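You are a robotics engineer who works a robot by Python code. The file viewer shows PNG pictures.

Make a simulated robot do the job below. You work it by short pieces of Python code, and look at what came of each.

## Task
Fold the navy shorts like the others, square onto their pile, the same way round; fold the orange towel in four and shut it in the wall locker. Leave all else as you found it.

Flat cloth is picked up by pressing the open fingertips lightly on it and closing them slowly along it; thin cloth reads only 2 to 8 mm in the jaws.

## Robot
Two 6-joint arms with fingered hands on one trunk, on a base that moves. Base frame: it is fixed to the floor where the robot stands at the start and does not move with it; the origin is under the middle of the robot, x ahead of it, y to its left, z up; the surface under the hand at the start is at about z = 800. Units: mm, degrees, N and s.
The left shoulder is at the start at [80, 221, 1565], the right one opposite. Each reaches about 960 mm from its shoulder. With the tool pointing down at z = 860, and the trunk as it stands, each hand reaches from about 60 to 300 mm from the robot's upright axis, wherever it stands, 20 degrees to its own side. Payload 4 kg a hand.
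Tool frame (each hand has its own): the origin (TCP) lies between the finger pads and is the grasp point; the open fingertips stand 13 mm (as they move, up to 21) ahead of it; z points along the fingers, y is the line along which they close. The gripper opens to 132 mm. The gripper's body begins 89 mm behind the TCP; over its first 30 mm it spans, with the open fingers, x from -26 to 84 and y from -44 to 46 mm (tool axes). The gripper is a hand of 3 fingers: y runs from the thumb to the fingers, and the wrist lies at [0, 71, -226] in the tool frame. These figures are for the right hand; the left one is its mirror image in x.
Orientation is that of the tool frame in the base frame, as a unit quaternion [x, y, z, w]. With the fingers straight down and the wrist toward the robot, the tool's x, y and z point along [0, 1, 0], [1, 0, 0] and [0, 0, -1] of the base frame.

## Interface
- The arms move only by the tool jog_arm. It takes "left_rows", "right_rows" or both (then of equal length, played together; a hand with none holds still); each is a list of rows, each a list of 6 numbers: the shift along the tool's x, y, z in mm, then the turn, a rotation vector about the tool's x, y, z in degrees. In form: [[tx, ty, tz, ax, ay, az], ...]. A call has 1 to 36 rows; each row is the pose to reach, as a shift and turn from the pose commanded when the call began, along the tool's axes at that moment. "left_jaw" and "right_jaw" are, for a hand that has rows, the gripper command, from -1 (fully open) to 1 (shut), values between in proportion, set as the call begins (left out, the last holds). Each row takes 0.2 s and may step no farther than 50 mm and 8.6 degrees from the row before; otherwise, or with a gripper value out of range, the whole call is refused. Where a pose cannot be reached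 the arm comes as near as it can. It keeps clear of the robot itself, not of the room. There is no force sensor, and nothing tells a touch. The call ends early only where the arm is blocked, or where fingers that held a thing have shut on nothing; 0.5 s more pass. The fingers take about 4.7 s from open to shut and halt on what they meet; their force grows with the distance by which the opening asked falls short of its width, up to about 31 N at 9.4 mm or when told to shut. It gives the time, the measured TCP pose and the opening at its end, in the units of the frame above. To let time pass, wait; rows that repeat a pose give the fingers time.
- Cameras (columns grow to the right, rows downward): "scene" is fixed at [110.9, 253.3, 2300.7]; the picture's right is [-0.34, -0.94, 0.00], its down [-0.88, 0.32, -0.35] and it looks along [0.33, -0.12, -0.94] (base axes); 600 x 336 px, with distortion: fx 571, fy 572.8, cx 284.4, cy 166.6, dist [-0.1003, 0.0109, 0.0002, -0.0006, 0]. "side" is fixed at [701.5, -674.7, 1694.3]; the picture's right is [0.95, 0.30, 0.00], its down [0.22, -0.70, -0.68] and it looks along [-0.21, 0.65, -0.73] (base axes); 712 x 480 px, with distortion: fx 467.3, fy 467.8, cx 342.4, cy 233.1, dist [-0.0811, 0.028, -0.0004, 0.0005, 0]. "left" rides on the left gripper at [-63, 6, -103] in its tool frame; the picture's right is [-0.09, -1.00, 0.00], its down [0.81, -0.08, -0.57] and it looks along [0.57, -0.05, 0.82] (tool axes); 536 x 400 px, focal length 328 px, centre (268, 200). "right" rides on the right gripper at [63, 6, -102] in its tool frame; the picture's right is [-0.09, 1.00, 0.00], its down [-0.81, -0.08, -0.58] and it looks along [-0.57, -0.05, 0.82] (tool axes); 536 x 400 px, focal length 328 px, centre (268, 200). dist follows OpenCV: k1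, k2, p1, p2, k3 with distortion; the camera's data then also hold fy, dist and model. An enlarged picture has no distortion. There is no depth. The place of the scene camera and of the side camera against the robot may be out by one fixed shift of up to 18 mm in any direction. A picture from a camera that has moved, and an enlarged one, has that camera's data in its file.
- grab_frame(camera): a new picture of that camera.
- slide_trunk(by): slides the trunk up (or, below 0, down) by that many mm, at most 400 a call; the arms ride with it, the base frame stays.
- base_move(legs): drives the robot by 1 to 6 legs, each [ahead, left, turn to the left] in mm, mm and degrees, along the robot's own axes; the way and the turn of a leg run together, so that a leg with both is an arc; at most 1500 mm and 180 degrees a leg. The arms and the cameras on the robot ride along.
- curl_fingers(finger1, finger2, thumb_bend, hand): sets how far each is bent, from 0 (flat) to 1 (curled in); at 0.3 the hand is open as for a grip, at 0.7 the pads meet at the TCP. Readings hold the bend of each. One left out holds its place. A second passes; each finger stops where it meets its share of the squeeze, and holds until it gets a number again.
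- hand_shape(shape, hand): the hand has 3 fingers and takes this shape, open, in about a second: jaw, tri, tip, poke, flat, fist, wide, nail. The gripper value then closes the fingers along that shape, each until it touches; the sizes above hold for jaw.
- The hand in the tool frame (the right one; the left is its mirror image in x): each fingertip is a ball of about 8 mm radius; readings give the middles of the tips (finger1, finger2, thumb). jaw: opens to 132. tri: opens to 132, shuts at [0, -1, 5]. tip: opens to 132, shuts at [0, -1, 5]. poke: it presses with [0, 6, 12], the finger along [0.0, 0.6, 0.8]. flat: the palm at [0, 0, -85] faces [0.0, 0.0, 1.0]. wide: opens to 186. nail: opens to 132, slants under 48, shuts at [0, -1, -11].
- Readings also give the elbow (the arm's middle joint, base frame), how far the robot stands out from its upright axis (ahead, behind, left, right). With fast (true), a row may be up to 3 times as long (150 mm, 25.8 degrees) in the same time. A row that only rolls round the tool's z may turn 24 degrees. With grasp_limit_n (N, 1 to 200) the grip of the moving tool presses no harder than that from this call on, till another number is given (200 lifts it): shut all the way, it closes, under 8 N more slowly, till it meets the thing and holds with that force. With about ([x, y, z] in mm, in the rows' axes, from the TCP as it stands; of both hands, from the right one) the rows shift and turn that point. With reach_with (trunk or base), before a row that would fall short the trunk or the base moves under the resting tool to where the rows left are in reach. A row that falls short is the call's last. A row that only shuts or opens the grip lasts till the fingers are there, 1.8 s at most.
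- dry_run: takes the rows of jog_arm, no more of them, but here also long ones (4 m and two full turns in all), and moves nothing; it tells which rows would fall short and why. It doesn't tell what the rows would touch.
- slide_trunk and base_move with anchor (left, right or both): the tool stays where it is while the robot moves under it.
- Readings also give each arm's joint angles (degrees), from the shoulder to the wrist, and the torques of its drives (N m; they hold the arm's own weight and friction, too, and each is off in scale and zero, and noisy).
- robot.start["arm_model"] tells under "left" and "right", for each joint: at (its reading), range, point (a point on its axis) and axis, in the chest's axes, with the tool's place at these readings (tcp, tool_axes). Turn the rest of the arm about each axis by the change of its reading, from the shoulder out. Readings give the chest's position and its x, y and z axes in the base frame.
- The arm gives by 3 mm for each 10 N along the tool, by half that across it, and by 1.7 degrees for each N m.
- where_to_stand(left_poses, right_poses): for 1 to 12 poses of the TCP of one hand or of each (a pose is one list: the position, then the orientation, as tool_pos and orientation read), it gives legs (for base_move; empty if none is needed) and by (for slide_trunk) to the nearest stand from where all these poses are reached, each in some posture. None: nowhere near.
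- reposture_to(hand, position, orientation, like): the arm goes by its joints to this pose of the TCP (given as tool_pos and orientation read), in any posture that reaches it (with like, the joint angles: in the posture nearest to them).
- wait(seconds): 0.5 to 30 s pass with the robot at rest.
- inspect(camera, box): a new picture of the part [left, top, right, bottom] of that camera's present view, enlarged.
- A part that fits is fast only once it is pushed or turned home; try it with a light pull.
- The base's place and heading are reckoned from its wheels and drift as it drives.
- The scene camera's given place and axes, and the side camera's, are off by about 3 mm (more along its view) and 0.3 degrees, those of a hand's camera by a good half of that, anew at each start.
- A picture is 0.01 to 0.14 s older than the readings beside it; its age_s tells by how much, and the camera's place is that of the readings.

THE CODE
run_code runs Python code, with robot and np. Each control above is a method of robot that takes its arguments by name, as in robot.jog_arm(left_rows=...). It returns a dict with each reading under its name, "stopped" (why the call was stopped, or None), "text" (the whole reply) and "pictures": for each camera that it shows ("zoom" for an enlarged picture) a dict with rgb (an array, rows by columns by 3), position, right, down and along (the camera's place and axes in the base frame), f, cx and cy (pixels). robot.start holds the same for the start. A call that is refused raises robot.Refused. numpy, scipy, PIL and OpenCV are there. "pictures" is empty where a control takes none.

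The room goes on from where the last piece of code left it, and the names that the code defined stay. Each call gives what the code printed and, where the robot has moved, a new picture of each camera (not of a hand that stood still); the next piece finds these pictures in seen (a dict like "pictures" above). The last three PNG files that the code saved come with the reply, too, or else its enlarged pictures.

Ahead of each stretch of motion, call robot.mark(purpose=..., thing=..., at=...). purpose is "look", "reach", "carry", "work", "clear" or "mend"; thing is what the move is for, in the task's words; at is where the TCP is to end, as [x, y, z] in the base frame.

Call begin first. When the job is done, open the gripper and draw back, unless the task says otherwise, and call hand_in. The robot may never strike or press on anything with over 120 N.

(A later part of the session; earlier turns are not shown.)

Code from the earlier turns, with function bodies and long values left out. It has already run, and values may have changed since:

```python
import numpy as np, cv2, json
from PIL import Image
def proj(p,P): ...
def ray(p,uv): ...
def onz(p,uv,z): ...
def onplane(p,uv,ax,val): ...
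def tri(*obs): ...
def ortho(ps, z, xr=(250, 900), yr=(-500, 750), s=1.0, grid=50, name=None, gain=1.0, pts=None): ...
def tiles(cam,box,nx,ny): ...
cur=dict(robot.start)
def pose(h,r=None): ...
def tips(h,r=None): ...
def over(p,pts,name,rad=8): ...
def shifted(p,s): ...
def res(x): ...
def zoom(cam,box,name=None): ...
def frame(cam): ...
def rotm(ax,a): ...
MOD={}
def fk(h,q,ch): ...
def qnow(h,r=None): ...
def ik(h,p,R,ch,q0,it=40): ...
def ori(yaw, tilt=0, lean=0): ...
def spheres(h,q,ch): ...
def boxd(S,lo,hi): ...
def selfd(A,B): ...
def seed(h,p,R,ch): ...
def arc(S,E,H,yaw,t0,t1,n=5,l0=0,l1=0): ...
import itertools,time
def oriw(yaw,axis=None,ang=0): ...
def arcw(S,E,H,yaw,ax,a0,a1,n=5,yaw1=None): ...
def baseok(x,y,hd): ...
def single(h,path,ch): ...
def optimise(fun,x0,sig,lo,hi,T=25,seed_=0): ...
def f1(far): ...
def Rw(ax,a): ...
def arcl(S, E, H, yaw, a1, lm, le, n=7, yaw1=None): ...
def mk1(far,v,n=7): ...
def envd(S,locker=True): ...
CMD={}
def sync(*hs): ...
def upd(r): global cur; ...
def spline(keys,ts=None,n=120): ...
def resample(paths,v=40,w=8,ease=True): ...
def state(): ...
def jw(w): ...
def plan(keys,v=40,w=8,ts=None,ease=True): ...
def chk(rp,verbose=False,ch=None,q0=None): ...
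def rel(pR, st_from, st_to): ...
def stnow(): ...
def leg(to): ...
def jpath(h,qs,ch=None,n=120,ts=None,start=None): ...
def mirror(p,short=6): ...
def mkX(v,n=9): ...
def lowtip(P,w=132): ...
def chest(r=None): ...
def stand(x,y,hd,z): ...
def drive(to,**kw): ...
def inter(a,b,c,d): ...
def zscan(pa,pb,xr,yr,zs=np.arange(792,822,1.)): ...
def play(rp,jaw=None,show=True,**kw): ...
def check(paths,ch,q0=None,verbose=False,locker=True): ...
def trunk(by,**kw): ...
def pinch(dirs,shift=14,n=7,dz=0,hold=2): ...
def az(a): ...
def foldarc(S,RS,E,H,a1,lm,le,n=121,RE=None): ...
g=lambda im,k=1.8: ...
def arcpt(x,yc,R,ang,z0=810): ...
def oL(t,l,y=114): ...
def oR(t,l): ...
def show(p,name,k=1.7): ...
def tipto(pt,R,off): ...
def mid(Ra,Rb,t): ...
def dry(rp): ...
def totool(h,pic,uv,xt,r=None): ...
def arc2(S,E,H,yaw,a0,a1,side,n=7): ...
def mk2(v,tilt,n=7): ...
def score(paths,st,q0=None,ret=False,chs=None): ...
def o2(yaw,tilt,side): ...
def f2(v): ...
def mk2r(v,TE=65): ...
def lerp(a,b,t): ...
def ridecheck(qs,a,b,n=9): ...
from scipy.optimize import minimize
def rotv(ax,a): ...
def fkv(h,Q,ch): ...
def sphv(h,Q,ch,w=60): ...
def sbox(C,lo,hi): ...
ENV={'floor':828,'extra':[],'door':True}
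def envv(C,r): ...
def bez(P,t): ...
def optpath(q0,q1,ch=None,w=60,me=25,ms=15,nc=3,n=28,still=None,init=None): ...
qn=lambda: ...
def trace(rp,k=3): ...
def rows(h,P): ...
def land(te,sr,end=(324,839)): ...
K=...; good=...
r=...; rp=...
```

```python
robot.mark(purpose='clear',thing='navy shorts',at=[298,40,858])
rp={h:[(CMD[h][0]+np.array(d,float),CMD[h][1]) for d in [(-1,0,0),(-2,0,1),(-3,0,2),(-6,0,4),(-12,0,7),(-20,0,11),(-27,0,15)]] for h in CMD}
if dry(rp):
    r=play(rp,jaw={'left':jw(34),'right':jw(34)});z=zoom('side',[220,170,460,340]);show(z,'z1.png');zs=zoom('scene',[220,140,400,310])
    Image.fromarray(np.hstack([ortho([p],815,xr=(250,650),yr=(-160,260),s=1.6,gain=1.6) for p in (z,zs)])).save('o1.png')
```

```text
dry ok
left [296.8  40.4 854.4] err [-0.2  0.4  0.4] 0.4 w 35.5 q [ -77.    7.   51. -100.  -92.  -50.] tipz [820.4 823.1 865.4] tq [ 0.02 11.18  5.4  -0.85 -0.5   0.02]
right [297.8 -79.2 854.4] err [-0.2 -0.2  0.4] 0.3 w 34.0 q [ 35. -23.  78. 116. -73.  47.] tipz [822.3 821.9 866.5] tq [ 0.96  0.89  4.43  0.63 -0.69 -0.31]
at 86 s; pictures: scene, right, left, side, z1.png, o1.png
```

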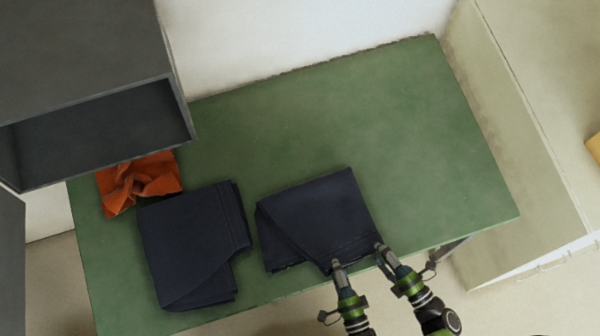

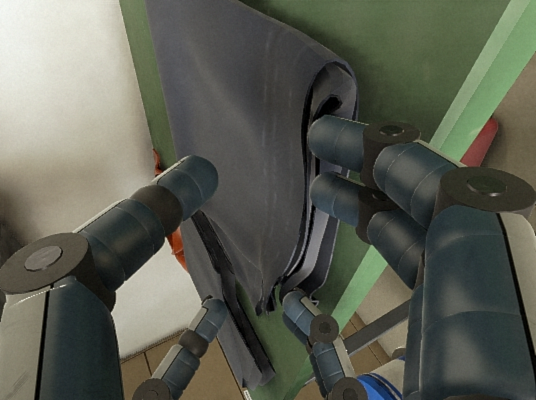

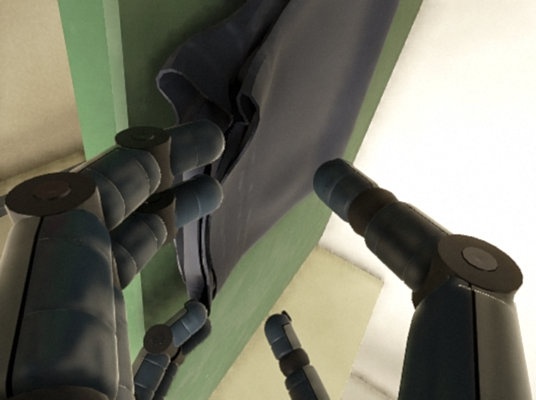

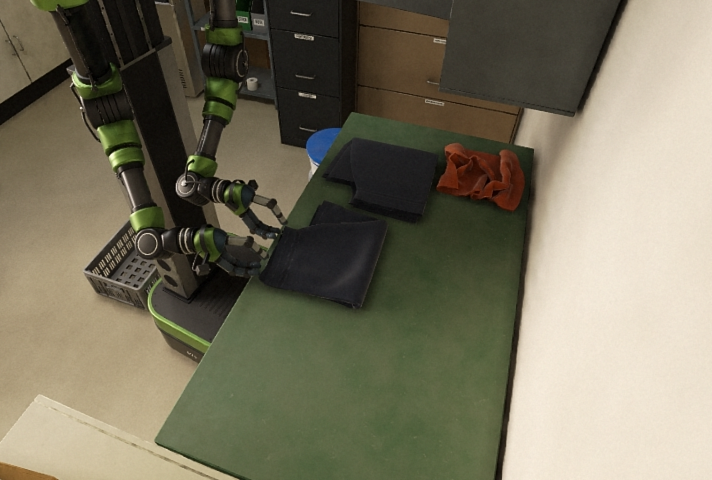

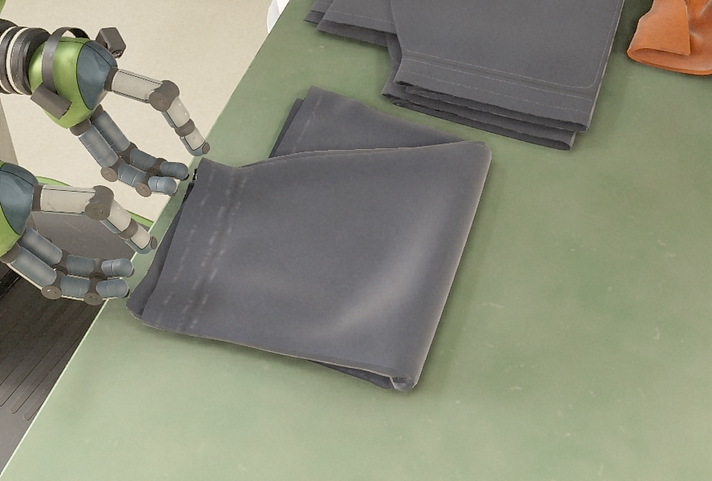

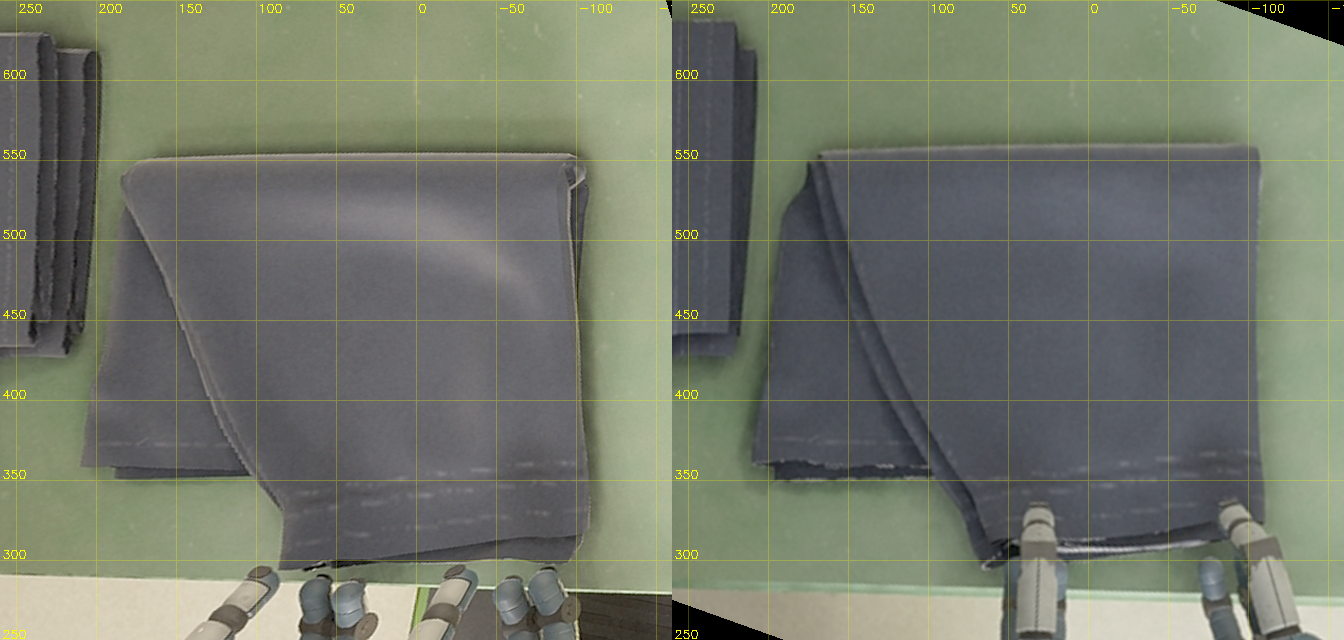

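```python
ps=zoom('scene',[125,170,270,320]);pd=zoom('side',[315,125,450,230])
Image.fromarray(np.hstack([ortho([p],828,xr=(300,670),yr=(190,530),s=2,grid=20,gain=1.6) for p in (pd,ps)])).save('o1.png')
a=zoom('side',[240,200,340,300]);over(a,np.vstack([tips('left'),tips('right')]),'z1.png',9)
b=zoom('scene',[310,220,410,290]);over(b,np.vstack([tips('left'),tips('right')]),'z2.png',9)
```

```text
[289.   50.6 828.4] [297.4 148.6]
[286.8  25.3 831.1] [274.  177.7]
[313.2  42.  873.4] [325.5 110.7]
[293.5 -93.  830.3] [190.2 351.5]
[287.8 -70.5 829.9] [199.  315.2]
[313.3 -74.4 874.5] [231.8 275. ]
[289.   50.6 828.4] [172.  264.1]
[286.8  25.3 831.1] [216.9 251.5]
[313.2  42.  873.4] [177.2 201.9]
[293.5 -93.  830.3] [410.6 168.4]
[287.8 -70.5 829.9] [377.1 191.8]
[313.3 -74.4 874.5] [378.  129.3]
at 86 s; pictures: o1.png, z1.png, z2.png
```

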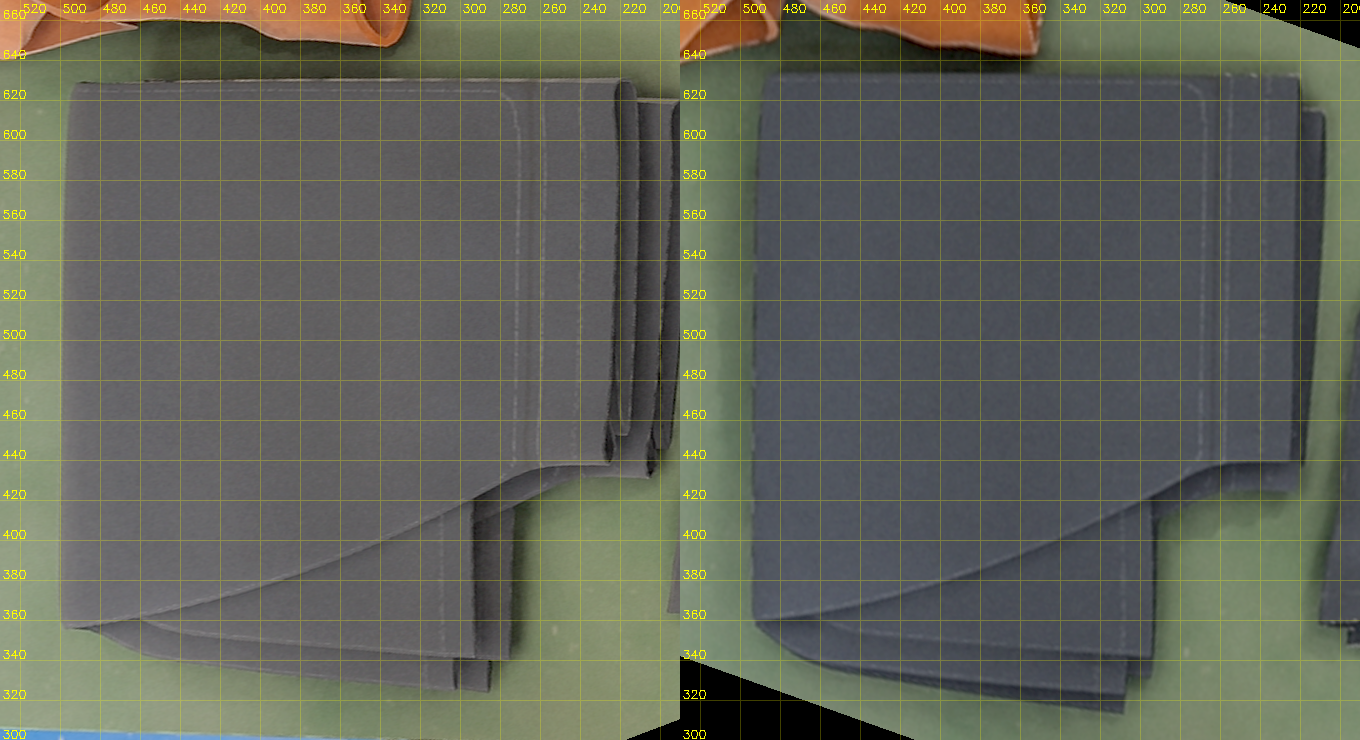

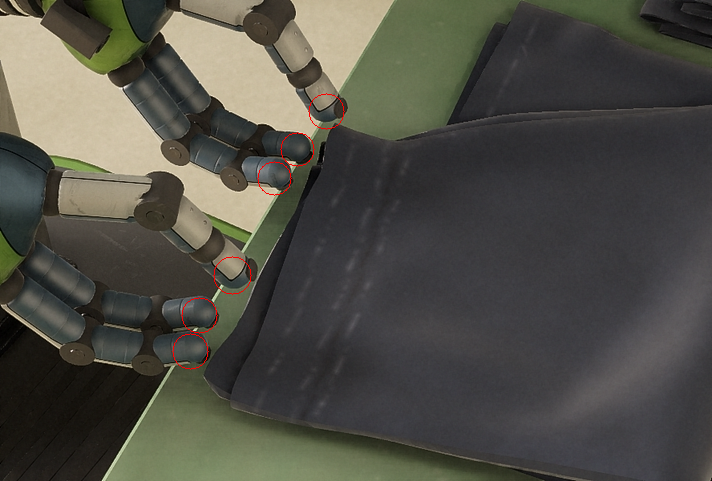

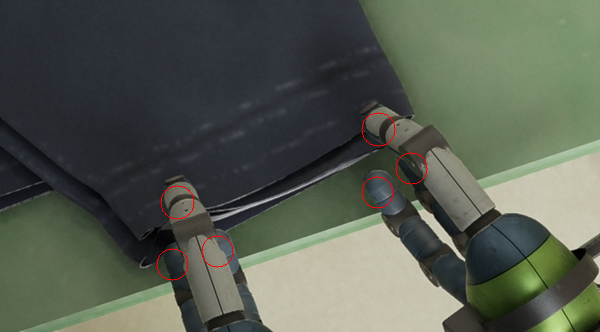

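```python
YZ=[(205,1090),(250,1030),(320,965),(390,908),(458,860)]
def oP(yaw,tilt,lean):return Rw('y',-lean)*Rw('x',-tilt)*ori(yaw)   # tilt>0: fingers point to -y
def mkP(v,TE=55):
    P={'left':[],'right':[]}
    for i,(y,z) in enumerate(YZ):
        t=i/4;tl=v[4]+(TE-v[4])*t**v[9]
        P['right'].append((np.array([588.,y,z]),oP(-90,tl,v[5]+(v[6]-v[5])*t)));P['left'].append((np.array([400.,y+2,z]),oP(-90,tl,v[7]+(v[8]-v[7])*t)))
    return P
Q0P={'left':np.array([-30,-10,110,-30,-70,-100.]),'right':np.array([-30,0,100,30,-70,110.])}
def fP(v):return score(mkP(v),v[:4],Q0P)
for x0 in ([60,280,10,1489,-20,15,8,10,5,1.2],[20,150,45,1489,-20,15,8,10,5,1.2],[100,330,-10,1489,-20,15,8,10,5,1.2],[60,200,70,1489,-20,15,8,10,5,1.2]):
    o=optimise(fP,x0,[30,40,8,20,8,4,4,4,4,.2],[-200,-100,-40,1430,-45,0,0,-10,-10,.7],[300,420,95,1585,15,25,12,25,12,2],T=14);print(o)
```

```text
(array([-6.200e+01,  2.870e+02,  4.000e+01,  1.452e+03,  1.000e+01,
        2.300e+01,  1.100e+01,  2.500e+01, -8.000e+00,  1.000e+00]), -36, (-4, -36, -11, 242, 0.2, 59))
(array([ 5.800e+01,  2.120e+02,  4.800e+01,  1.509e+03,  1.500e+01,
        2.500e+01,  1.100e+01,  2.300e+01, -2.000e+00,  1.000e+00]), -13, (-3, -13, -6, 186, 0.1, 56))
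(array([2.300e+01, 4.080e+02, 4.200e+01, 1.563e+03, 1.500e+01, 2.400e+01,
       4.000e+00, 1.100e+01, 8.000e+00, 1.000e+00]), -67, (3, -67, -5, 88, 0.1, 35))
(array([ 5.500e+01,  1.750e+02,  6.900e+01,  1.495e+03, -1.500e+01,
        1.700e+01,  2.000e+00,  1.900e+01,  5.000e+00,  1.000e+00]), -59, (-5, -45, -12, 147, 5.3, 54))
at 86 s; pictures: none, as the robot has not moved
```

```python
v=[58,212,48,1509,15,25,11,23,-2,1.]
r=check(mkP(v),stand(*v[:4]),Q0P,True)
v=[23,330,25,1560,0,20,8,10,8,1.]
r=check(mkP(v),stand(*v[:4]),Q0P,True)
v=[0,330,0,1500,-20,15,8,10,8,1.]
r=check(mkP(v),stand(*v[:4]),Q0P,True)
```

```text
0 l [ 400.  207. 1090.] [ -80.   12.  112.  -37. -114.  -71.] 0.0 200 locker | 0 r [ 588.  205. 1090.] [ 29. -18. 143.  16. -93. 109.] 0.0 15 locker | self -12
1 l [ 400.  252. 1030.] [ -67.    6.  110.  -20. -104.  -75.] 0.0 200 locker | 1 r [ 588.  250. 1030.] [ 12. -14. 129.   0. -90. 123.] 0.0 -9 locker | self 9
2 l [400. 322. 965.] [-51.   5. 100.  -6. -95. -87.] 0.0 195 locker | 2 r [588. 320. 965.] [ -0.  -3. 107. -10. -89. 137.] 0.0 36 locker | self 17
3 l [400. 392. 908.] [ -37.    9.   83.    6.  -89. -101.] 0.0 133 door | 3 r [588. 390. 908.] [ -8.  12.  78. -15. -86. 147.] 0.0 31 locker | self 21
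4 l [400. 460. 860.] [ -26.   21.   54.   13.  -83. -115.] 0.0 74 door | 4 r [588. 458. 860.] [-12.  42.  17. -18. -68. 160.] 0.2 61 door | self 22
0 l [ 400.  207. 1090.] [ -75.   29.   78.  -41. -115.  -56.] 69.8 171 locker | 0 r [ 588.  205. 1090.] [ 30.  -6. 123.  42. -98.  91.] 0.0 35 locker | self -55
1 l [ 400.  252. 1030.] [ -67.   16.   89.  -28. -115.  -55.] 0.0 188 locker | 1 r [ 588.  250. 1030.] [ 12.  -6. 115.  22. -87. 102.] 0.0 -13 locker | self -39
2 l [400. 322. 965.] [-54.   4.  94. -15. -96. -62.] 0.0 178 door | 2 r [588. 320. 965.] [ -6.   2.  95.   4. -79. 119.] 0.0 22 locker | self -17
3 l [400. 392. 908.] [-36.  -1.  87.  -1. -78. -79.] 0.0 149 door | 3 r [588. 390. 908.] [-18.  18.  63.  -9. -74. 135.] 0.0 17 locker | self 15
4 l [400. 460. 860.] [ -18.    3.   69.   17.  -67. -104.] 0.0 80 door | 4 r [588. 458. 860.] [-25.  51.  15. -17. -56. 150.] 106.9 -36 door | self 122
0 l [ 400.  207. 1090.] [ -63.   34.   77.  -67. -115.  -70.] 176.0 165 door | 0 r [ 588.  205. 1090.] [   5.   16.  102.   63. -100.   98.] 0.0 48 locker | self -56
1 l [ 400.  252. 1030.] [ -54.   16.  100.  -46. -115.  -61.] 118.3 152 locker | 1 r [ 588.  250. 1030.] [ -9.  15.  99.  39. -93. 103.] 0.0 0 locker | self -37
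2 l [400. 322. 965.] [ -39.   -2.  111.  -25. -115.  -59.] 0.0 156 door | 2 r [588. 320. 965.] [-25.  20.  82.  16. -83. 114.] 0.0 13 locker | self -26
3 l [400. 392. 908.] [-15. -13. 110.  -6. -90. -75.] 0.0 156 table | 3 r [588. 390. 908.] [-38.  38.  41.  -3. -70. 128.] 0.0 10 locker | self 8
4 l [400. 460. 860.] [  11.  -11.   95.   17.  -79. -105.] 0.1 80 door | 4 r [588. 458. 860.] [-46.  66.  15. -17. -58. 145.] 242.7 -48 locker | self 168
at 86 s; pictures: none, as the robot has not moved
```

```python
YZ=[(212,1072),(245,1035),(285,995),(340,945),(400,900),(460,860)]
def mkP(v,TE=45):
    P={'left':[],'right':[]}
    for i,(y,z) in enumerate(YZ):
        t=i/5
        P['right'].append((np.array([630-v[10],y,z]),oP(-90,v[4]+(TE-v[4])*t**v[9],v[5]+(v[6]-v[5])*t)))
        P['left'].append((np.array([357+v[11],y+2,z]),oP(-90,v[12]+(TE-v[12])*t**v[9],v[7]+(v[8]-v[7])*t)))
    return P
def fP(v):return score(mkP(v),v[:4],Q0P)
sols=[]
for x0 in ([100,200,50,1489,-25,15,8,20,8,1.4,50,32,-25],[150,150,70,1520,-25,15,8,20,8,1.4,50,32,-25],[60,250,35,1489,-25,15,8,20,8,1.4,50,32,-25]):
    o=optimise(fP,x0,[30,40,8,20,8,4,4,4,4,.2,6,4,8],[-200,-100,-40,1430,-50,0,0,-10,-10,.7,38,30,-50],[300,420,95,1585,15,22,10,25,12,2.2,58,45,15],T=25);print(o[0].tolist(),o[1:]);sols.append(o)
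```

```text
[-65.0, 225.0, 46.0, 1467.0, -41.0, 15.0, 10.0, 21.0, 9.0, 1.0, 54.0, 41.0, 15.0] (28, (6, 28, 23, 282, 0.2, 46))
[33.0, 147.0, 50.0, 1474.0, -34.0, 21.0, 10.0, 25.0, 2.0, 2.0, 48.0, 43.0, 15.0] (29, (6, 29, 27, 208, 0.1, 57))
[-33.0, 139.0, 57.0, 1456.0, -36.0, 15.0, 10.0, 21.0, 11.0, 2.0, 58.0, 45.0, 15.0] (37, (8, 37, 31, 259, 0.2, 58))
at 86 s; pictures: none, as the robot has not moved
```

```python
def mkC(v):
    P=mkP(v);yR=-104+v[10];yL=172-v[11];c0=np.array([537,(yR+yL)/2]);hw=(yL-yR)/2
    c1=(P['left'][0][0][:2]+P['right'][0][0][:2])/2;o={}
    for h,s,tl,ln in (('left',1,v[12],v[7]),('right',-1,v[4],v[5])):
        k=[(np.array([540,c0[1]+s*hw,815.]),ori(-179,7))]
        for f,z,cx in ((0.0,900,v[13]*.4),(0.15,1000,v[13]*.8),(0.45,1070,v[13]),(0.75,1078,v[13]*.5)):
            c=c0+(c1-c0)*f+[cx,0];a=90*f;ff=max(f,(z-815)/260*0.5)
            k.append((np.r_[c+s*hw*az(90+a)[:2],z],Rw('z',a-90)*oP(-90,tl*ff+v[14]*(1-f)*(z-815)/260,ln*ff)))
        o[h]=k+P[h]
    return o
Q0C={'left':np.array([-60,30,50,-25,-50,-130.]),'right':np.array([50,-10,100,20,-60,140.])}
def fC(v):return score(mkC(v),v[:4],Q0C)
sols=[]
for x0 in ([90,170,45,1470,-30,18,8,20,8,1.4,50,38,0,0,-15],[60,200,35,1470,-30,18,8,20,8,1.4,50,38,0,0,-15],[130,200,40,1500,-30,18,8,20,8,1.4,50,38,0,0,-15]):
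    o=optimise(fC,x0,[30,40,8,20,8,4,4,4,4,.2,6,4,8,20,8],[-200,-100,-40,1400,-50,0,0,-10,-10,.7,38,30,-50,-80,-40],[300,420,95,1585,15,22,10,25,12,2.2,60,48,15,60,10],T=40);print(o[0].tolist(),o[1:]);sols.append(o)
o=max(sols,key=lambda s:s[1]);r=check(mkC(o[0]),stand(*o[0][:4]),Q0C,True)
```

```text
[31.0, 143.0, 43.0, 1445.0, 9.0, 22.0, 10.0, 25.0, 9.0, 2.0, 60.0, 44.0, 15.0, 54.0, -17.0] (-3, (-1, 28, -1, 226, 0.2, 56))
[61.0, 155.0, 43.0, 1472.0, -13.0, 8.0, 10.0, 25.0, -2.0, 1.0, 42.0, 45.0, 15.0, 60.0, -3.0] (8, (2, 17, 4, 195, 0.3, 52))
[79.0, 175.0, 40.0, 1490.0, -20.0, 7.0, 4.0, 25.0, 3.0, 1.0, 60.0, 47.0, 15.0, 59.0, -25.0] (7, (1, 7, 5, 183, 0.2, 57))
0 l [540. 127. 815.] [ -68.   41.   26.  -22.  -39. -140.] 0.2 86 table | 0 r [540. -62. 815.] [ 69. -20. 107.  17. -58. 148.] 0.0 86 table | self 39
1 l [561. 127. 900.] [ -66.   31.   58.  -14.  -53. -150.] 0.2 110 locker | 1 r [561. -62. 900.] [ 70. -24. 122.  20. -59. 148.] 0.1 172 table | self 30
2 l [ 557.  151. 1000.] [ -64.   30.   77.  -14.  -72. -143.] 0.0 66 locker | 2 r [ 601.  -32. 1000.] [ 64. -17. 133.  24. -75. 146.] 0.0 231 table | self 68
3 l [ 517.  186. 1070.] [ -63.   26.   96.  -24.  -94. -123.] 0.0 70 locker | 3 r [ 639.   42. 1070.] [ 55.  -6. 136.  34. -93. 139.] 0.0 178 locker | self 90
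4 l [ 448.  204. 1078.] [ -65.   15.  113.  -31. -107. -100.] 0.0 145 locker | 4 r [ 623.  132. 1078.] [ 45.  -6. 136.  45. -99. 128.] 0.0 99 locker | self 61
5 l [ 402.  214. 1072.] [ -70.    6.  123.  -37. -113.  -77.] 0.3 201 locker | 5 r [ 588.  212. 1072.] [  34.   -6.  134.   52. -102.  119.] 0.0 37 locker | self 38
6 l [ 402.  247. 1035.] [ -60.    3.  120.  -25. -109.  -81.] 0.1 201 locker | 6 r [ 588.  245. 1035.] [ 19.  -5. 130.  35. -97. 123.] 0.0 2 locker | self 83
7 l [402. 287. 995.] [ -50.    2.  115.  -15. -104.  -87.] 0.2 199 locker | 7 r [588. 285. 995.] [  6.  -1. 120.  19. -93. 130.] 0.0 2 locker | self 80
8 l [402. 342. 945.] [-38.   3. 105.  -6. -99. -96.] 0.0 187 locker | 8 r [588. 340. 945.] [ -5.   7. 102.   5. -89. 138.] 0.0 4 locker | self 64
9 l [402. 402. 900.] [ -27.    8.   91.   -0.  -95. -106.] 0.0 143 door | 9 r [588. 400. 900.] [-14.  19.  77.  -4. -85. 146.] 0.0 12 locker | self 39
10 l [402. 462. 860.] [ -18.   16.   72.    4.  -92. -115.] 0.0 83 door | 10 r [588. 460. 860.] [-19.  44.  25. -12. -69. 157.] 0.2 50 locker | self 18
at 86 s; pictures: none, as the robot has not moved
```

```python
def score2(paths,st,q0):
    ch=stand(*st);q=dict(q0);M=[];E=0;n=len(paths['left']);inf=[1e9]*3
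    for i in range(n):
        S={}
        for h in paths:
            qo=q[h];q[h],er=ik(h,*paths[h][i],ch,qo,it=15);E+=max(er-0.5,0)
            mg=np.minimum(q[h]-MOD[h]['rng'][:,0],MOD[h]['rng'][:,1]-q[h]);mg[2]=(mg[2]-10)*0.6
            S[h]=spheres(h,q[h],ch);e=envd(S[h])[0];M+=[mg.min()*5,e*1.6];inf[0]=min(inf[0],mg.min());inf[2]=min(inf[2],e)
            inward=-q[h][0];M.append((q[h][1]+45-max(0,min(inward if h=='left' else inward,0))*0-(25 if q[h][0]>0 and False else 0))*3)
        s=selfd(S['left'],S['right']);M.append(s*1.2);inf[1]=min(inf[1],s)
    M.append((baseok(*st[:3])-20)*2);M=np.array(M)
    return -8*np.log(np.exp(-np.clip(M,-500,500)/8).sum())-3*E,(np.round(inf).tolist(),round(E,1))
fC=lambda v:score2(mkC(v),v[:4],Q0C)
lo=[-200,-100,-40,1400,-30,0,0,-10,-10,.7,38,30,-50,-80,-40];hi=[300,420,95,1585,15,22,10,22,12,2.2,60,48,38,60,10]
def cma(fun,x0,sig,lo,hi,T=60,lam=24,sd=0):
    rng=np.random.default_rng(sd);m=np.array(x0,float);sig=np.array(sig,float);C=np.eye(len(m));t=time.time();best=(m,*fun(m));mu=lam//3;w=np.log(mu+.5)-np.log(np.arange(1,mu+1));w/=w.sum()
    while time.time()-t<T:
        Z=rng.multivariate_normal(np.zeros(len(m)),C,lam);X=np.clip(m+Z*sig,lo,hi);R=[fun(x) for x in X];o=np.argsort([-r[0] for r in R])
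        if R[o[0]][0]>best[1]:best=(X[o[0]],*R[o[0]])
        Y=(X[o[:mu]]-m)/sig;m=m+(w@Y)*sig;C=0.8*C+0.2*(Y.T*w)@Y
    return best
o=cma(fC,[80,170,42,1475,-22,18,8,18,6,1.4,55,42,28,20,-15],[30,40,8,20,5,3,2,3,3,.25,4,4,6,20,8],lo,hi,T=70);print(o[0].round(1).tolist(),o[1:])
r=check(mkC(o[0]),stand(*o[0][:4]),Q0C,True)
```

```text
[154.0, 282.8, 20.4, 1545.5, -30.0, 7.7, 10.0, 22.0, 12.0, 2.2, 60.0, 30.0, 38.0, 60.0, -17.2] (np.float64(8.637875980253233), ([4.0, 41.0, 20.0], 0))
0 l [540. 142. 815.] [ -68.   30.   33.  -35.  -45. -110.] 0.1 86 table | 0 r [540. -44. 815.] [ 58. -18.  93.  26. -51. 129.] 0.0 86 table | self 41
1 l [561. 142. 900.] [ -67.   19.   65.  -31.  -57. -121.] 0.1 104 locker | 1 r [561. -44. 900.] [ 65. -27. 109.  44. -50. 116.] 0.0 170 table | self 47
2 l [ 555.  164. 1000.] [ -65.   15.   88.  -28.  -77. -119.] 0.0 60 locker | 2 r [ 598.  -17. 1000.] [ 65. -28. 123.  55. -64. 109.] 0.0 247 locker | self 51
3 l [ 510.  194. 1070.] [ -66.   11.  105.  -31. -102. -101.] 0.0 65 locker | 3 r [ 631.   52. 1070.] [ 56. -21. 128.  61. -84. 109.] 0.0 185 locker | self 72
4 l [ 437.  208. 1078.] [ -68.   -1.  121.  -23. -110.  -72.] 0.0 141 locker | 4 r [ 609.  136. 1078.] [ 47. -20. 127.  68. -98. 100.] 0.0 112 locker | self 62
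5 l [ 387.  214. 1072.] [ -76.  -16.  130.  -20. -102.  -40.] 0.0 114 door | 5 r [ 570.  212. 1072.] [  35.  -20.  125.   73. -106.   92.] 0.0 61 locker | self 72
6 l [ 387.  247. 1035.] [-70. -21. 128. -16. -95. -43.] 0.0 114 door | 6 r [ 570.  245. 1035.] [ 26. -22. 121.  69. -96.  89.] 0.1 50 locker | self 111
7 l [387. 287. 995.] [-61. -26. 124. -12. -86. -50.] 0.1 132 door | 7 r [570. 285. 995.] [ 10. -22. 118.  58. -80.  93.] 0.2 35 locker | self 115
8 l [387. 342. 945.] [-45. -29. 118.  -7. -74. -64.] 0.0 158 door | 8 r [570. 340. 945.] [-13. -17. 111.  37. -64. 112.] 0.0 20 locker | self 109
9 l [387. 402. 900.] [-24. -29. 111.   1. -67. -87.] 0.0 138 table | 9 r [570. 400. 900.] [-33.  -2.  93.   8. -66. 139.] 0.2 27 locker | self 98
10 l [387. 462. 860.] [  -3.  -25.  100.    9.  -66. -111.] 0.0 95 table | 10 r [570. 460. 860.] [-44.  30.  36. -12. -67. 160.] 0.3 61 locker | self 66
at 86 s; pictures: none, as the robot has not moved
```

```python
def bodyd(h,q,ch):
    e=ch[1].T@(fk(h,q,ch)[2][2]-ch[0]);return np.hypot(max(e[0]+75,0),max(abs(e[1])-110,0))-70
_s2=score2
def score2(paths,st,q0):
    ch=stand(*st);q=dict(q0);M=[];E=0;n=len(paths['left']);inf=[1e9]*4
    for i in range(n):
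        S={}
        for h in paths:
            q[h],er=ik(h,*paths[h][i],ch,q[h],it=15);E+=max(er-0.5,0)
            mg=np.minimum(q[h]-MOD[h]['rng'][:,0],MOD[h]['rng'][:,1]-q[h]);mg[2]=(mg[2]-10)*0.6
            S[h]=spheres(h,q[h],ch);e=envd(S[h])[0];b=bodyd(h,q[h],ch);M+=[mg.min()*5,e*1.6,b*1.2];inf[0]=min(inf[0],mg.min());inf[2]=min(inf[2],e);inf[3]=min(inf[3],b)
        s=selfd(S['left'],S['right']);M.append(s*1.2);inf[1]=min(inf[1],s)
    M.append((baseok(*st[:3])-20)*2);M=np.array(M)
    return -8*np.log(np.exp(-np.clip(M,-500,500)/8).sum())-3*E,(np.round(inf).tolist(),round(E,1))
lo[10],hi[10],lo[11],hi[11]=50,58,34,40
o=cma(fC,[140,270,22,1535,-28,10,9,20,10,2,56,35,35,50,-17],[20,25,5,15,3,3,2,2,3,.2,2,2,4,15,6],lo,hi,T=50);print(o[0].round(1).tolist(),o[1:]);vC=o[0]
PC=mkC(vC);ST3=list(vC[:4]);r=check(PC,stand(*ST3),Q0C,True)
pre={h:rel((PC[h][0][0]+[-10,0,95],PC[h][0][1]),stnow(),ST3) for h in PC};print({h:p[0].round() for h,p in pre.items()})
qq={h:ik(h,*pre[h],chest(),r['Q'][1][h])[0] for h in pre};print(qq)
app=optpath(qn(),qq,w=42);rp=resample(app,45,8.3);chk(rp);trace(rp);print([lowtip(P,42) for P in rp.values()])
dry({h:rp[h][1::2]+[rp[h][-1]]+[rel(k,stnow(),ST3) for k in PC[h]] for h in rp})
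```

```text
[140.8, 274.6, 22.0, 1536.2, -30.0, 6.6, 10.0, 22.0, 7.0, 1.6, 58.0, 34.0, 38.0, 60.0, -21.1] (np.float64(6.067034870167259), ([4.0, 42.0, 16.0, 25.0], 0))
0 l [540. 138. 815.] [ -68.   31.   32.  -34.  -45. -113.] 0.1 86 table | 0 r [540. -46. 815.] [ 58. -18.  94.  25. -51. 132.] 0.0 86 table | self 42
1 l [561. 138. 900.] [ -67.   20.   65.  -31.  -56. -122.] 0.2 111 locker | 1 r [561. -46. 900.] [ 66. -27. 110.  44. -50. 117.] 0.0 169 table | self 44
2 l [ 555.  161. 1000.] [ -66.   16.   87.  -29.  -76. -120.] 0.0 66 locker | 2 r [ 598.  -18. 1000.] [ 67. -28. 123.  57. -64. 109.] 0.0 251 locker | self 45
3 l [ 512.  191. 1070.] [ -66.   13.  104.  -32. -101. -103.] 0.0 68 locker | 3 r [ 632.   51. 1070.] [ 58. -20. 128.  62. -84. 110.] 0.0 187 locker | self 69
4 l [ 440.  206. 1078.] [ -67.    1.  120.  -23. -111.  -75.] 0.0 139 locker | 4 r [ 610.  136. 1078.] [ 47. -18. 127.  69. -98. 103.] 0.0 113 locker | self 66
5 l [ 391.  214. 1072.] [ -72.  -14.  130.  -19. -103.  -45.] 0.0 140 door | 5 r [ 572.  212. 1072.] [  35.  -18.  125.   74. -105.   96.] 0.0 59 locker | self 76
6 l [ 391.  247. 1035.] [-65. -18. 128. -14. -96. -49.] 0.0 144 door | 6 r [ 572.  245. 1035.] [ 24. -20. 123.  65. -94.  94.] 0.1 42 locker | self 114
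7 l [391. 287. 995.] [-56. -22. 124.  -9. -89. -57.] 0.1 162 door | 7 r [572. 285. 995.] [  6. -20. 121.  50. -80. 102.] 0.0 24 locker | self 110
8 l [391. 342. 945.] [-40. -25. 118.  -3. -80. -71.] 0.0 176 door | 8 r [572. 340. 945.] [-16. -13. 111.  26. -69. 122.] 0.0 16 locker | self 102
9 l [391. 402. 900.] [-23. -24. 109.   3. -75. -90.] 0.0 138 door | 9 r [572. 400. 900.] [-32.   3.  89.   3. -72. 142.] 0.0 24 locker | self 76
10 l [391. 462. 860.] [  -6.  -20.   99.    7.  -74. -108.] 0.3 91 door | 10 r [572. 460. 860.] [-42.  31.  36. -12. -68. 159.] 0.1 60 locker | self 46
{'left': array([ 184., -121.,  862.]), 'right': array([  83., -275.,  862.])}
{'left': array([ -68.41121058,   21.61172211,   65.01123899,  -26.01301523,
        -65.38130872, -126.11420355]), 'right': array([ 59.81764532, -21.97536944, 113.22644258,  21.79444854,
       -66.12464249, 136.76306966])}
path cost (np.float64(39.3), {'left': 24, 'right': 9, 'self': 15})
rows 13 {'err': 0.3, 'jm': 24, 'elbow': 53, 'sd': 15, 'ed': (98, 'table')}
left [[279, 30, 851], [232, 10, 816], [226, -20, 806], [202, -81, 835], [184, -121, 862], [184, -121, 862]]
right [[287, -82, 850], [241, -129, 848], [189, -195, 851], [127, -243, 854], [83, -275, 862], [83, -275, 862]]
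[774, 810]
left hand would fall short: row 6 (row 6: the arm would meet the other arm; short by 20.0 mm and 5.0 degrees; another posture of the arm reaches the last pose; with reach_with the robot looks for a place from which the rows are in reach)
right hand would fall short: row 1, 2, 3, 4, 5, 6 (row 1: the arm would meet the robot's body; short by 22.0 mm and 7.0 degrees; another posture of the arm reaches the last pose; with reach_with the robot looks for a place from which the rows are in reach)
left fingertips at the last pose, as now bent (base frame): [[220.0, 217.0, 825.0], [240.0, 203.0, 829.0], [254.0, 239.0, 792.0]]
right fingertips at the last pose, as now bent (base frame): [[391.0, 103.0, 829.0], [371.0, 116.0, 825.0], [406.0, 137.0, 792.0]]
at 86 s; pictures: scene, side
```

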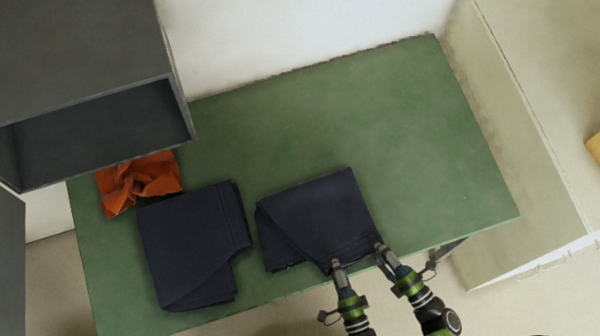

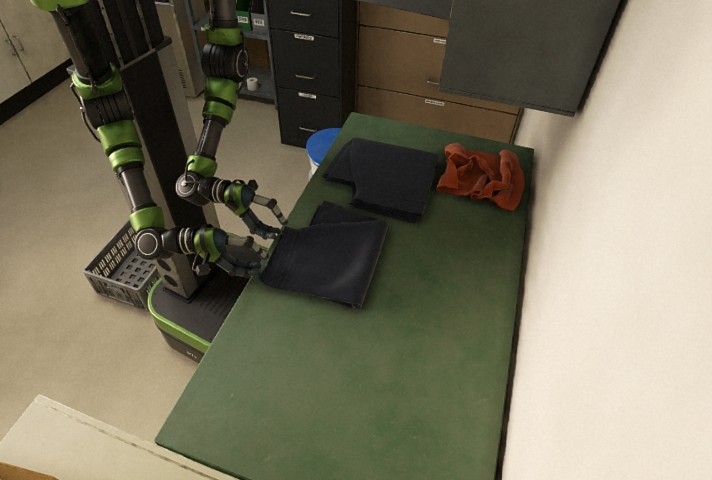

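```python
robot.mark(purpose='reach',thing='navy shorts',at=[540,138,815])
r=trunk(round(ST3[3]-cur['chest position'][2]))
pre={h:rel((PC[h][0][0]+[-10,0,90],PC[h][0][1]),stnow(),ST3) for h in PC}
K={'left':[((305,12,915),mid(CMD['left'][1],pre['left'][1],.4)),((255,-55,912),mid(CMD['left'][1],pre['left'][1],.8)),pre['left']],
   'right':[((300,-128,915),mid(CMD['right'][1],pre['right'][1],.4)),((205,-218,912),mid(CMD['right'][1],pre['right'][1],.8)),pre['right']]}
rp=plan(K,v=42,w=8);r=chk(rp);print([lowtip(P,42) for P in rp.values()])
if r:
    ridecheck(r['Q'][-1],stnow(),ST3)
    if dry(rp):r=play(rp,jaw={'left':jw(44),'right':jw(44)})
```

```text
[-66.8, 203.4, 1537.8]
left [297.2  40.2 902.5] err [0. 0. 0.] 0.0 w 35.5 q [ -77.    7.   51. -100.  -92.  -50.] tipz [868.5 871.1 913.5] tq [ 0.48 10.12  5.   -0.8  -0.23  0.05]
right [297.5 -78.8 901.7] err [0. 0. 0.] 0.0 w 34.0 q [ 35. -23.  78. 116. -73.  46.] tipz [869.6 869.2 913.8] tq [ 0.57  0.29  4.83  0.55 -0.58 -0.25]
rows 13 {'err': 0.3, 'jm': 27, 'elbow': 57, 'sd': 36, 'ed': (139, 'table')}
[867, 867]
[(193, 'table', 240), (180, 'table', 218), (177, 'table', 195), (177, 'table', 172), (176, 'table', 149), (176, 'table', 126), (176, 'table', 102), (172, 'locker', 78), (120, 'locker', 55)]
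left hand would fall short: row 12 (row 12: the arm would meet the other arm; short by 17.0 mm and 2.0 degrees; the last pose is in reach with the trunk moved by -100.0 mm; with reach_with the robot looks for a place from which the rows are in reach)
right hand would fall short: row 2, 3, 4, 5, 6, 7, 8, 9, 10, 11, 12 (row 2: the arm would meet the robot's body; short by 10.0 mm and 7.0 degrees; another posture of the arm reaches the last pose; with reach_with the robot looks for a place from which the rows are in reach)
left fingertips at the last pose, as now bent (base frame): [[168.0, -97.0, 906.0], [155.0, -116.0, 906.0], [205.0, -134.0, 901.0]]
right fingertips at the last pose, as now bent (base frame): [[57.0, -273.0, 904.0], [69.0, -252.0, 904.0], [106.0, -289.0, 899.0]]
at 87 s; pictures: scene, right, left, side
```

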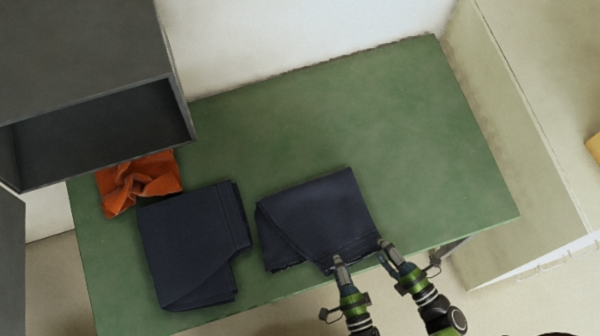

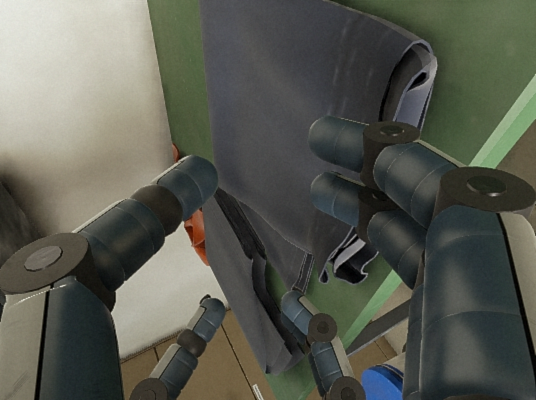

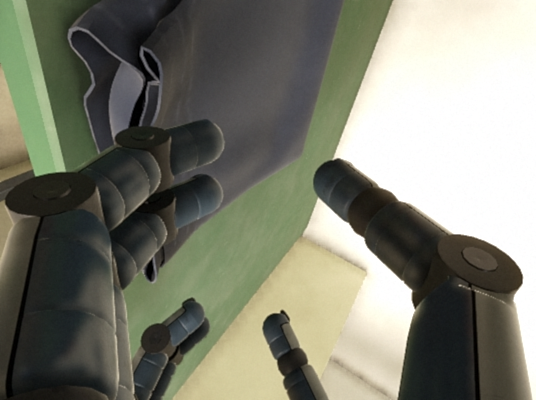

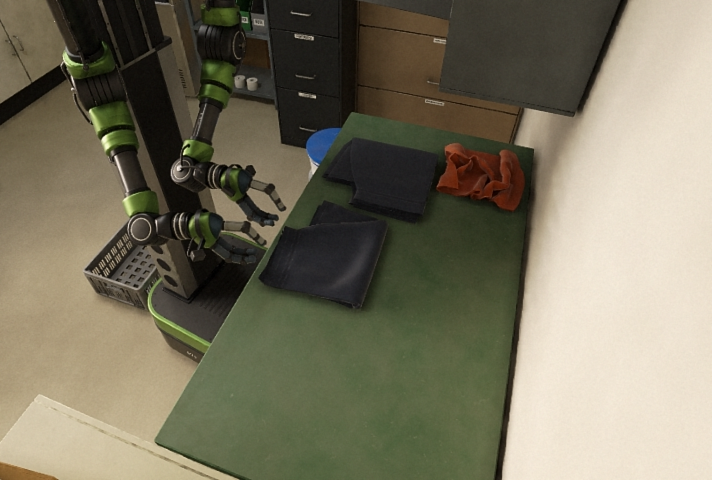

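```python
def optpath(q0,q1,ch=None,w=60,me=25,ms=25,nc=3,n=28,init=None,mb=25):
    ch=ch or chest();hs=list(q1);t=np.linspace(0,1,n);ramp=np.clip(np.minimum(t,1-t)*7,0,1)
    fixed={h:sphv(h,np.tile(q0[h],(n,1)),ch,w)[:2] for h in q0 if h not in q1}
    def un(x):return {h:np.vstack([q0[h],x.reshape(len(hs),nc,6)[i],q1[h]]) for i,h in enumerate(hs)}
    def need(d,m):
        d0=np.minimum(np.where(t<.5,d[0].min(),d[-1].min()),m);return (d0+(m-d0)*ramp).reshape((-1,)+(1,)*(d.ndim-1))
    def cost(x,info=False):
        c=0;S=dict(fixed);inf={}
        for h,P in un(x).items():
            Q=bez(P,t);C,r,p,R=sphv(h,Q,ch,w);S[h]=(C,r);e=envv(C,r)
            c+=n*(np.diff(p,axis=0)**2).sum()/1e4*0.3+n*(np.diff(Q,axis=0)**2).sum()/1e3+(np.maximum(need(e,me)-e,0)**2).sum()/20
            L=(C[:,5:]-ch[0])@ch[1];b=np.hypot(np.maximum(L[...,0]+75,0),np.maximum(np.abs(L[...,1])-110,0))-np.minimum(r[5:],70);c+=(np.maximum(need(b,mb)-b,0)**2).sum()/10
            rg=MOD[h]['rng'].copy();rg[2,0]=24;c+=(np.maximum(rg[:,0]+3*ramp[:,None]-Q,0)**2+np.maximum(Q-rg[:,1]+3*ramp[:,None],0)**2).sum();inf[h]=(round(e[2:-2].min()),round(b.min()))
        if len(S)==2:
            (A,ra),(B,rb)=S['left'],S['right'];d=np.linalg.norm(A[:,:,None]-B[:,None],axis=-1)-ra[:,None]-rb[None]
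            c+=(np.maximum(need(d,ms)-d,0)**2).sum()/20;inf['self']=round(d[1:-1].min())
        return (round(c,1),inf) if info else c
    x0=np.concatenate([(lerp(q0[h],q1[h],np.linspace(0,1,nc+2)[1:-1,None])+(0 if not init or h not in init else np.array(init[h]))).ravel() for h in hs])
    so=minimize(cost,x0,method='L-BFGS-B',options=dict(maxiter=100,eps=1e-3,maxfun=12000));print('path cost',cost(so.x,True))
    return {h:jpath(h,bez(P,np.linspace(0,1,40)),ch) for h,P in un(so.x).items()}
qq={h:ik(h,*pre[h],chest(),qq[h])[0] for h in pre}
ENV['extra']=[([100,-500,0],[300,300,850])]
app=optpath(qn(),qq,w=44,ms=35);ENV['extra']=[]
rp=resample(app,45,8.3);r=chk(rp);trace(rp);print([lowtip(P,44) for P in rp.values()])
if r and dry(rp):r=play(rp,jaw={'left':jw(44),'right':jw(44)})
```

```text
path cost (np.float64(38.8), {'left': (17, 103), 'right': (18, 7), 'self': 35})
rows 13 {'err': 0.2, 'jm': 24, 'elbow': 53, 'sd': 35, 'ed': (139, 'table')}
left [[311, 35, 909], [326, -7, 913], [278, -55, 904], [224, -94, 904], [184, -121, 907], [184, -121, 907]]
right [[304, -93, 910], [275, -161, 917], [208, -209, 905], [137, -250, 902], [83, -275, 907], [83, -275, 907]]
[870, 871]
dry ok
left [ 183.2 -120.8  907.9] err [-0.3 -0.3  1.3] 0.4 w 44.3 q [ -69.   21.   65.  -26.  -65. -125.] tipz [898.6 898.8 893.1] tq [ 0.49 17.59  7.99 -0.44  0.52  0.1 ]
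right [  84.1 -276.1  906.1] err [ 0.7 -1.2 -0.5] 0.3 w 43.6 q [ 60. -22. 112.  22. -65. 136.] tipz [896.2 897.3 890.8] tq [ 0.36  3.3   6.25  0.13  0.4  -0.23]
at 90 s; pictures: scene, right, left, side
```

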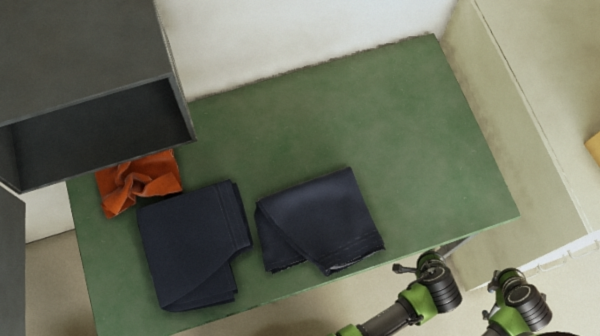

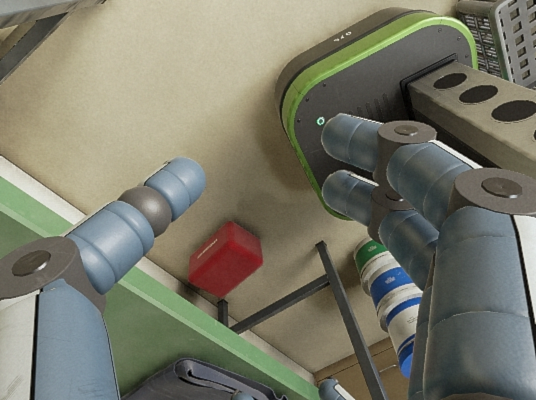

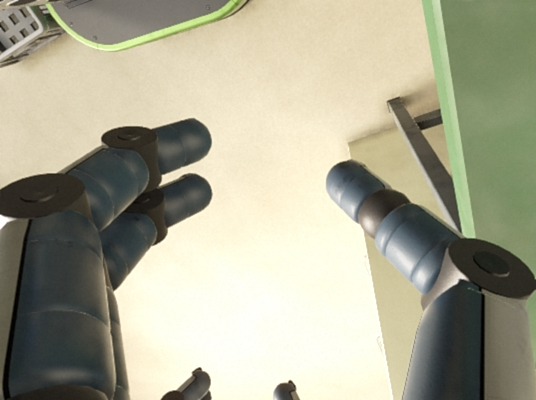

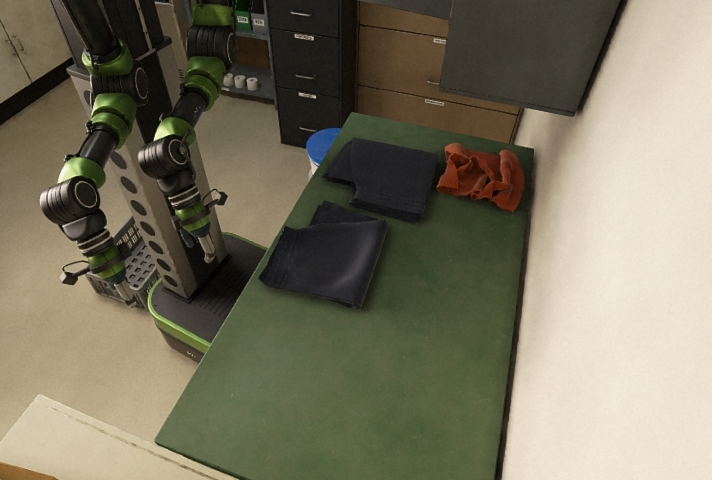

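```python
p=seen['right'];zr=zoom('right',[170,200,410,380],'z1.png')
for nm,uv in [('box',(232,221)),('box',(189,262)),('box',(189,279)),('box',(218,299)),('box',(262,262)),('box',(259,238)),('leg',(321,243)),('rear leg',(222,301)),('bucket',(362,250)),('base front',(281,110)),('base',(310,190))]:
    print(nm,uv,[onz(p,uv,z).round().tolist() for z in (0,150,200)])
zs=zoom('scene',[230,140,400,300]);zd=zoom('side',[245,185,410,320])
Image.fromarray(np.hstack([ortho([p],818,xr=(260,600),yr=(-140,230),s=1.9,grid=20,gain=1.6) for p in (zd,zs)])).save('o1.png')
```

```text
box (232, 221) [[547.0, 287.0, 0.0], [474.0, 195.0, 150.0], [450.0, 164.0, 200.0]]
box (189, 262) [[820.0, 330.0, 0.0], [706.0, 232.0, 150.0], [668.0, 199.0, 200.0]]
box (189, 279) [[892.0, 403.0, 0.0], [768.0, 293.0, 150.0], [726.0, 257.0, 200.0]]
box (218, 299) [[894.0, 591.0, 0.0], [769.0, 453.0, 150.0], [727.0, 407.0, 200.0]]
box (262, 262) [[599.0, 545.0, 0.0], [518.0, 414.0, 150.0], [491.0, 371.0, 200.0]]
box (259, 238) [[524.0, 428.0, 0.0], [454.0, 314.0, 150.0], [431.0, 277.0, 200.0]]
leg (321, 243) [[347.0, 632.0, 0.0], [304.0, 489.0, 150.0], [289.0, 441.0, 200.0]]
rear leg (222, 301) [[890.0, 614.0, 0.0], [766.0, 473.0, 150.0], [725.0, 426.0, 200.0]]
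bucket (362, 250) [[232.0, 798.0, 0.0], [206.0, 630.0, 150.0], [197.0, 574.0, 200.0]]
base front (281, 110) [[141.0, 52.0, 0.0], [128.0, -5.0, 150.0], [124.0, -24.0, 200.0]]
base (310, 190) [[236.0, 372.0, 0.0], [209.0, 267.0, 150.0], [200.0, 232.0, 200.0]]
at 90 s; pictures: z1.png, o1.png
```

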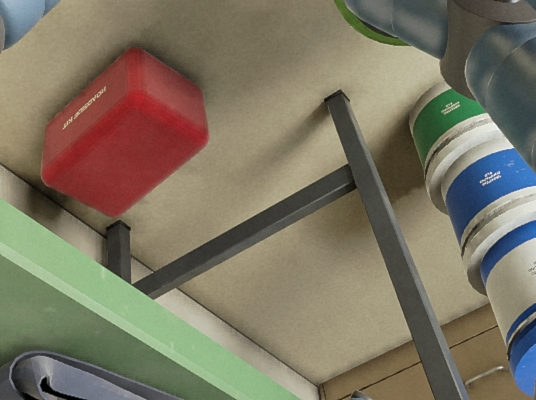

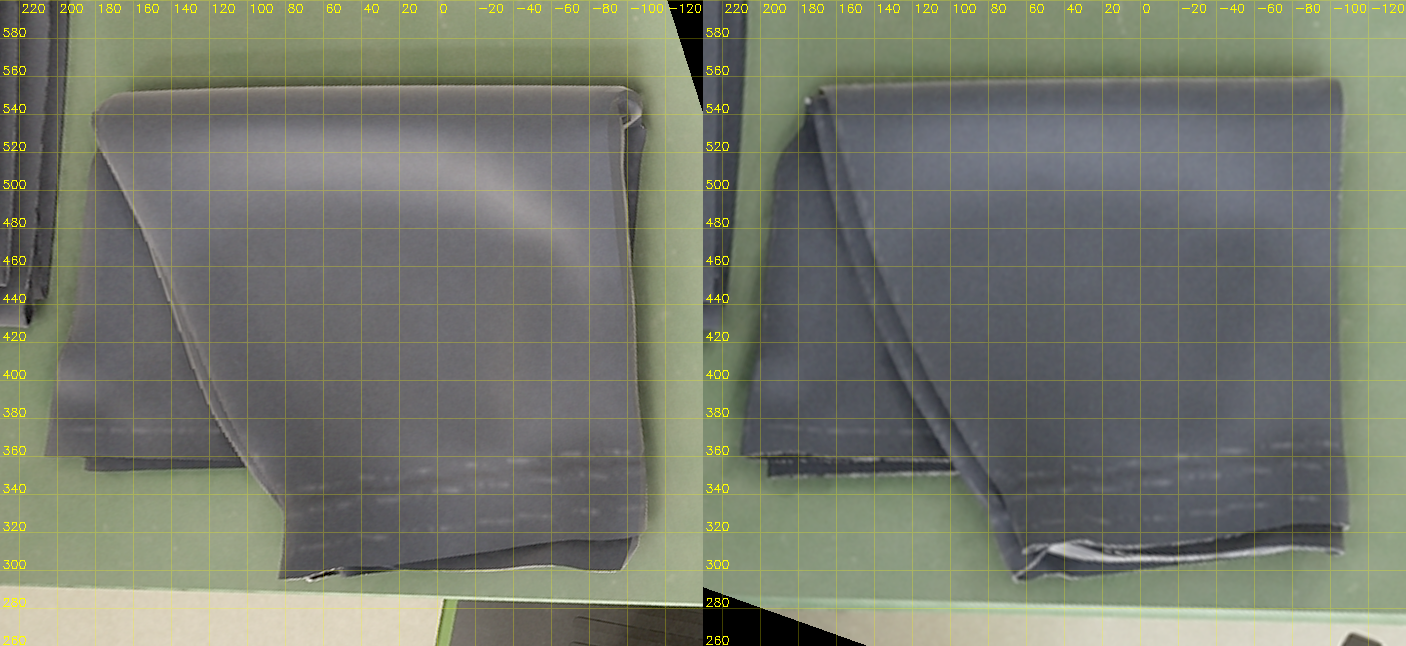

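```python
r=drive(ST3)
a=zoom('side',[320,170,440,280]);over(a,np.vstack([tips('left'),tips('right')]),'z1.png',9)
Image.fromarray(np.hstack([ortho([seen[h]],818,xr=(440,620),yr=(-140,230),s=1.9,grid=20,gain=1.5) for h in ('left','right')])).save('o1.png')
```

```text
[218.1, 49.1, 33.0] -> [147.0, 277.4, 22.1] [148.8, 273.7, 1537.7]
left [535.  139.1 907.7] err [0. 0. 0.] 0.0 w 44.3 q [ -68.   22.   64.  -26.  -64. -126.] tipz [898.5 898.7 892.8] tq [ 0.57 16.97  5.98 -0.21  0.54 -0.05]
right [536.7 -44.9 906.2] err [0. 0. 0.] 0.0 w 43.6 q [ 60. -22. 112.  23. -65. 136.] tipz [896.2 897.4 890.9] tq [ 0.35  2.46  6.39  0.11  0.43 -0.24]
[504.3 150.9 906.5] [314.5 133.8]
[504.4 126.1 906.7] [303.1 162.4]
[565.7 139.6 900.8] [414.7 177.1]
[506.8 -57.8 904.2] [209.4 409.3]
[506.5 -33.2 905.4] [223.2 372. ]
[567.2 -43.9 898.9] [332.5 423.9]
at 93 s; pictures: scene, right, left, side, z1.png, o1.png
```

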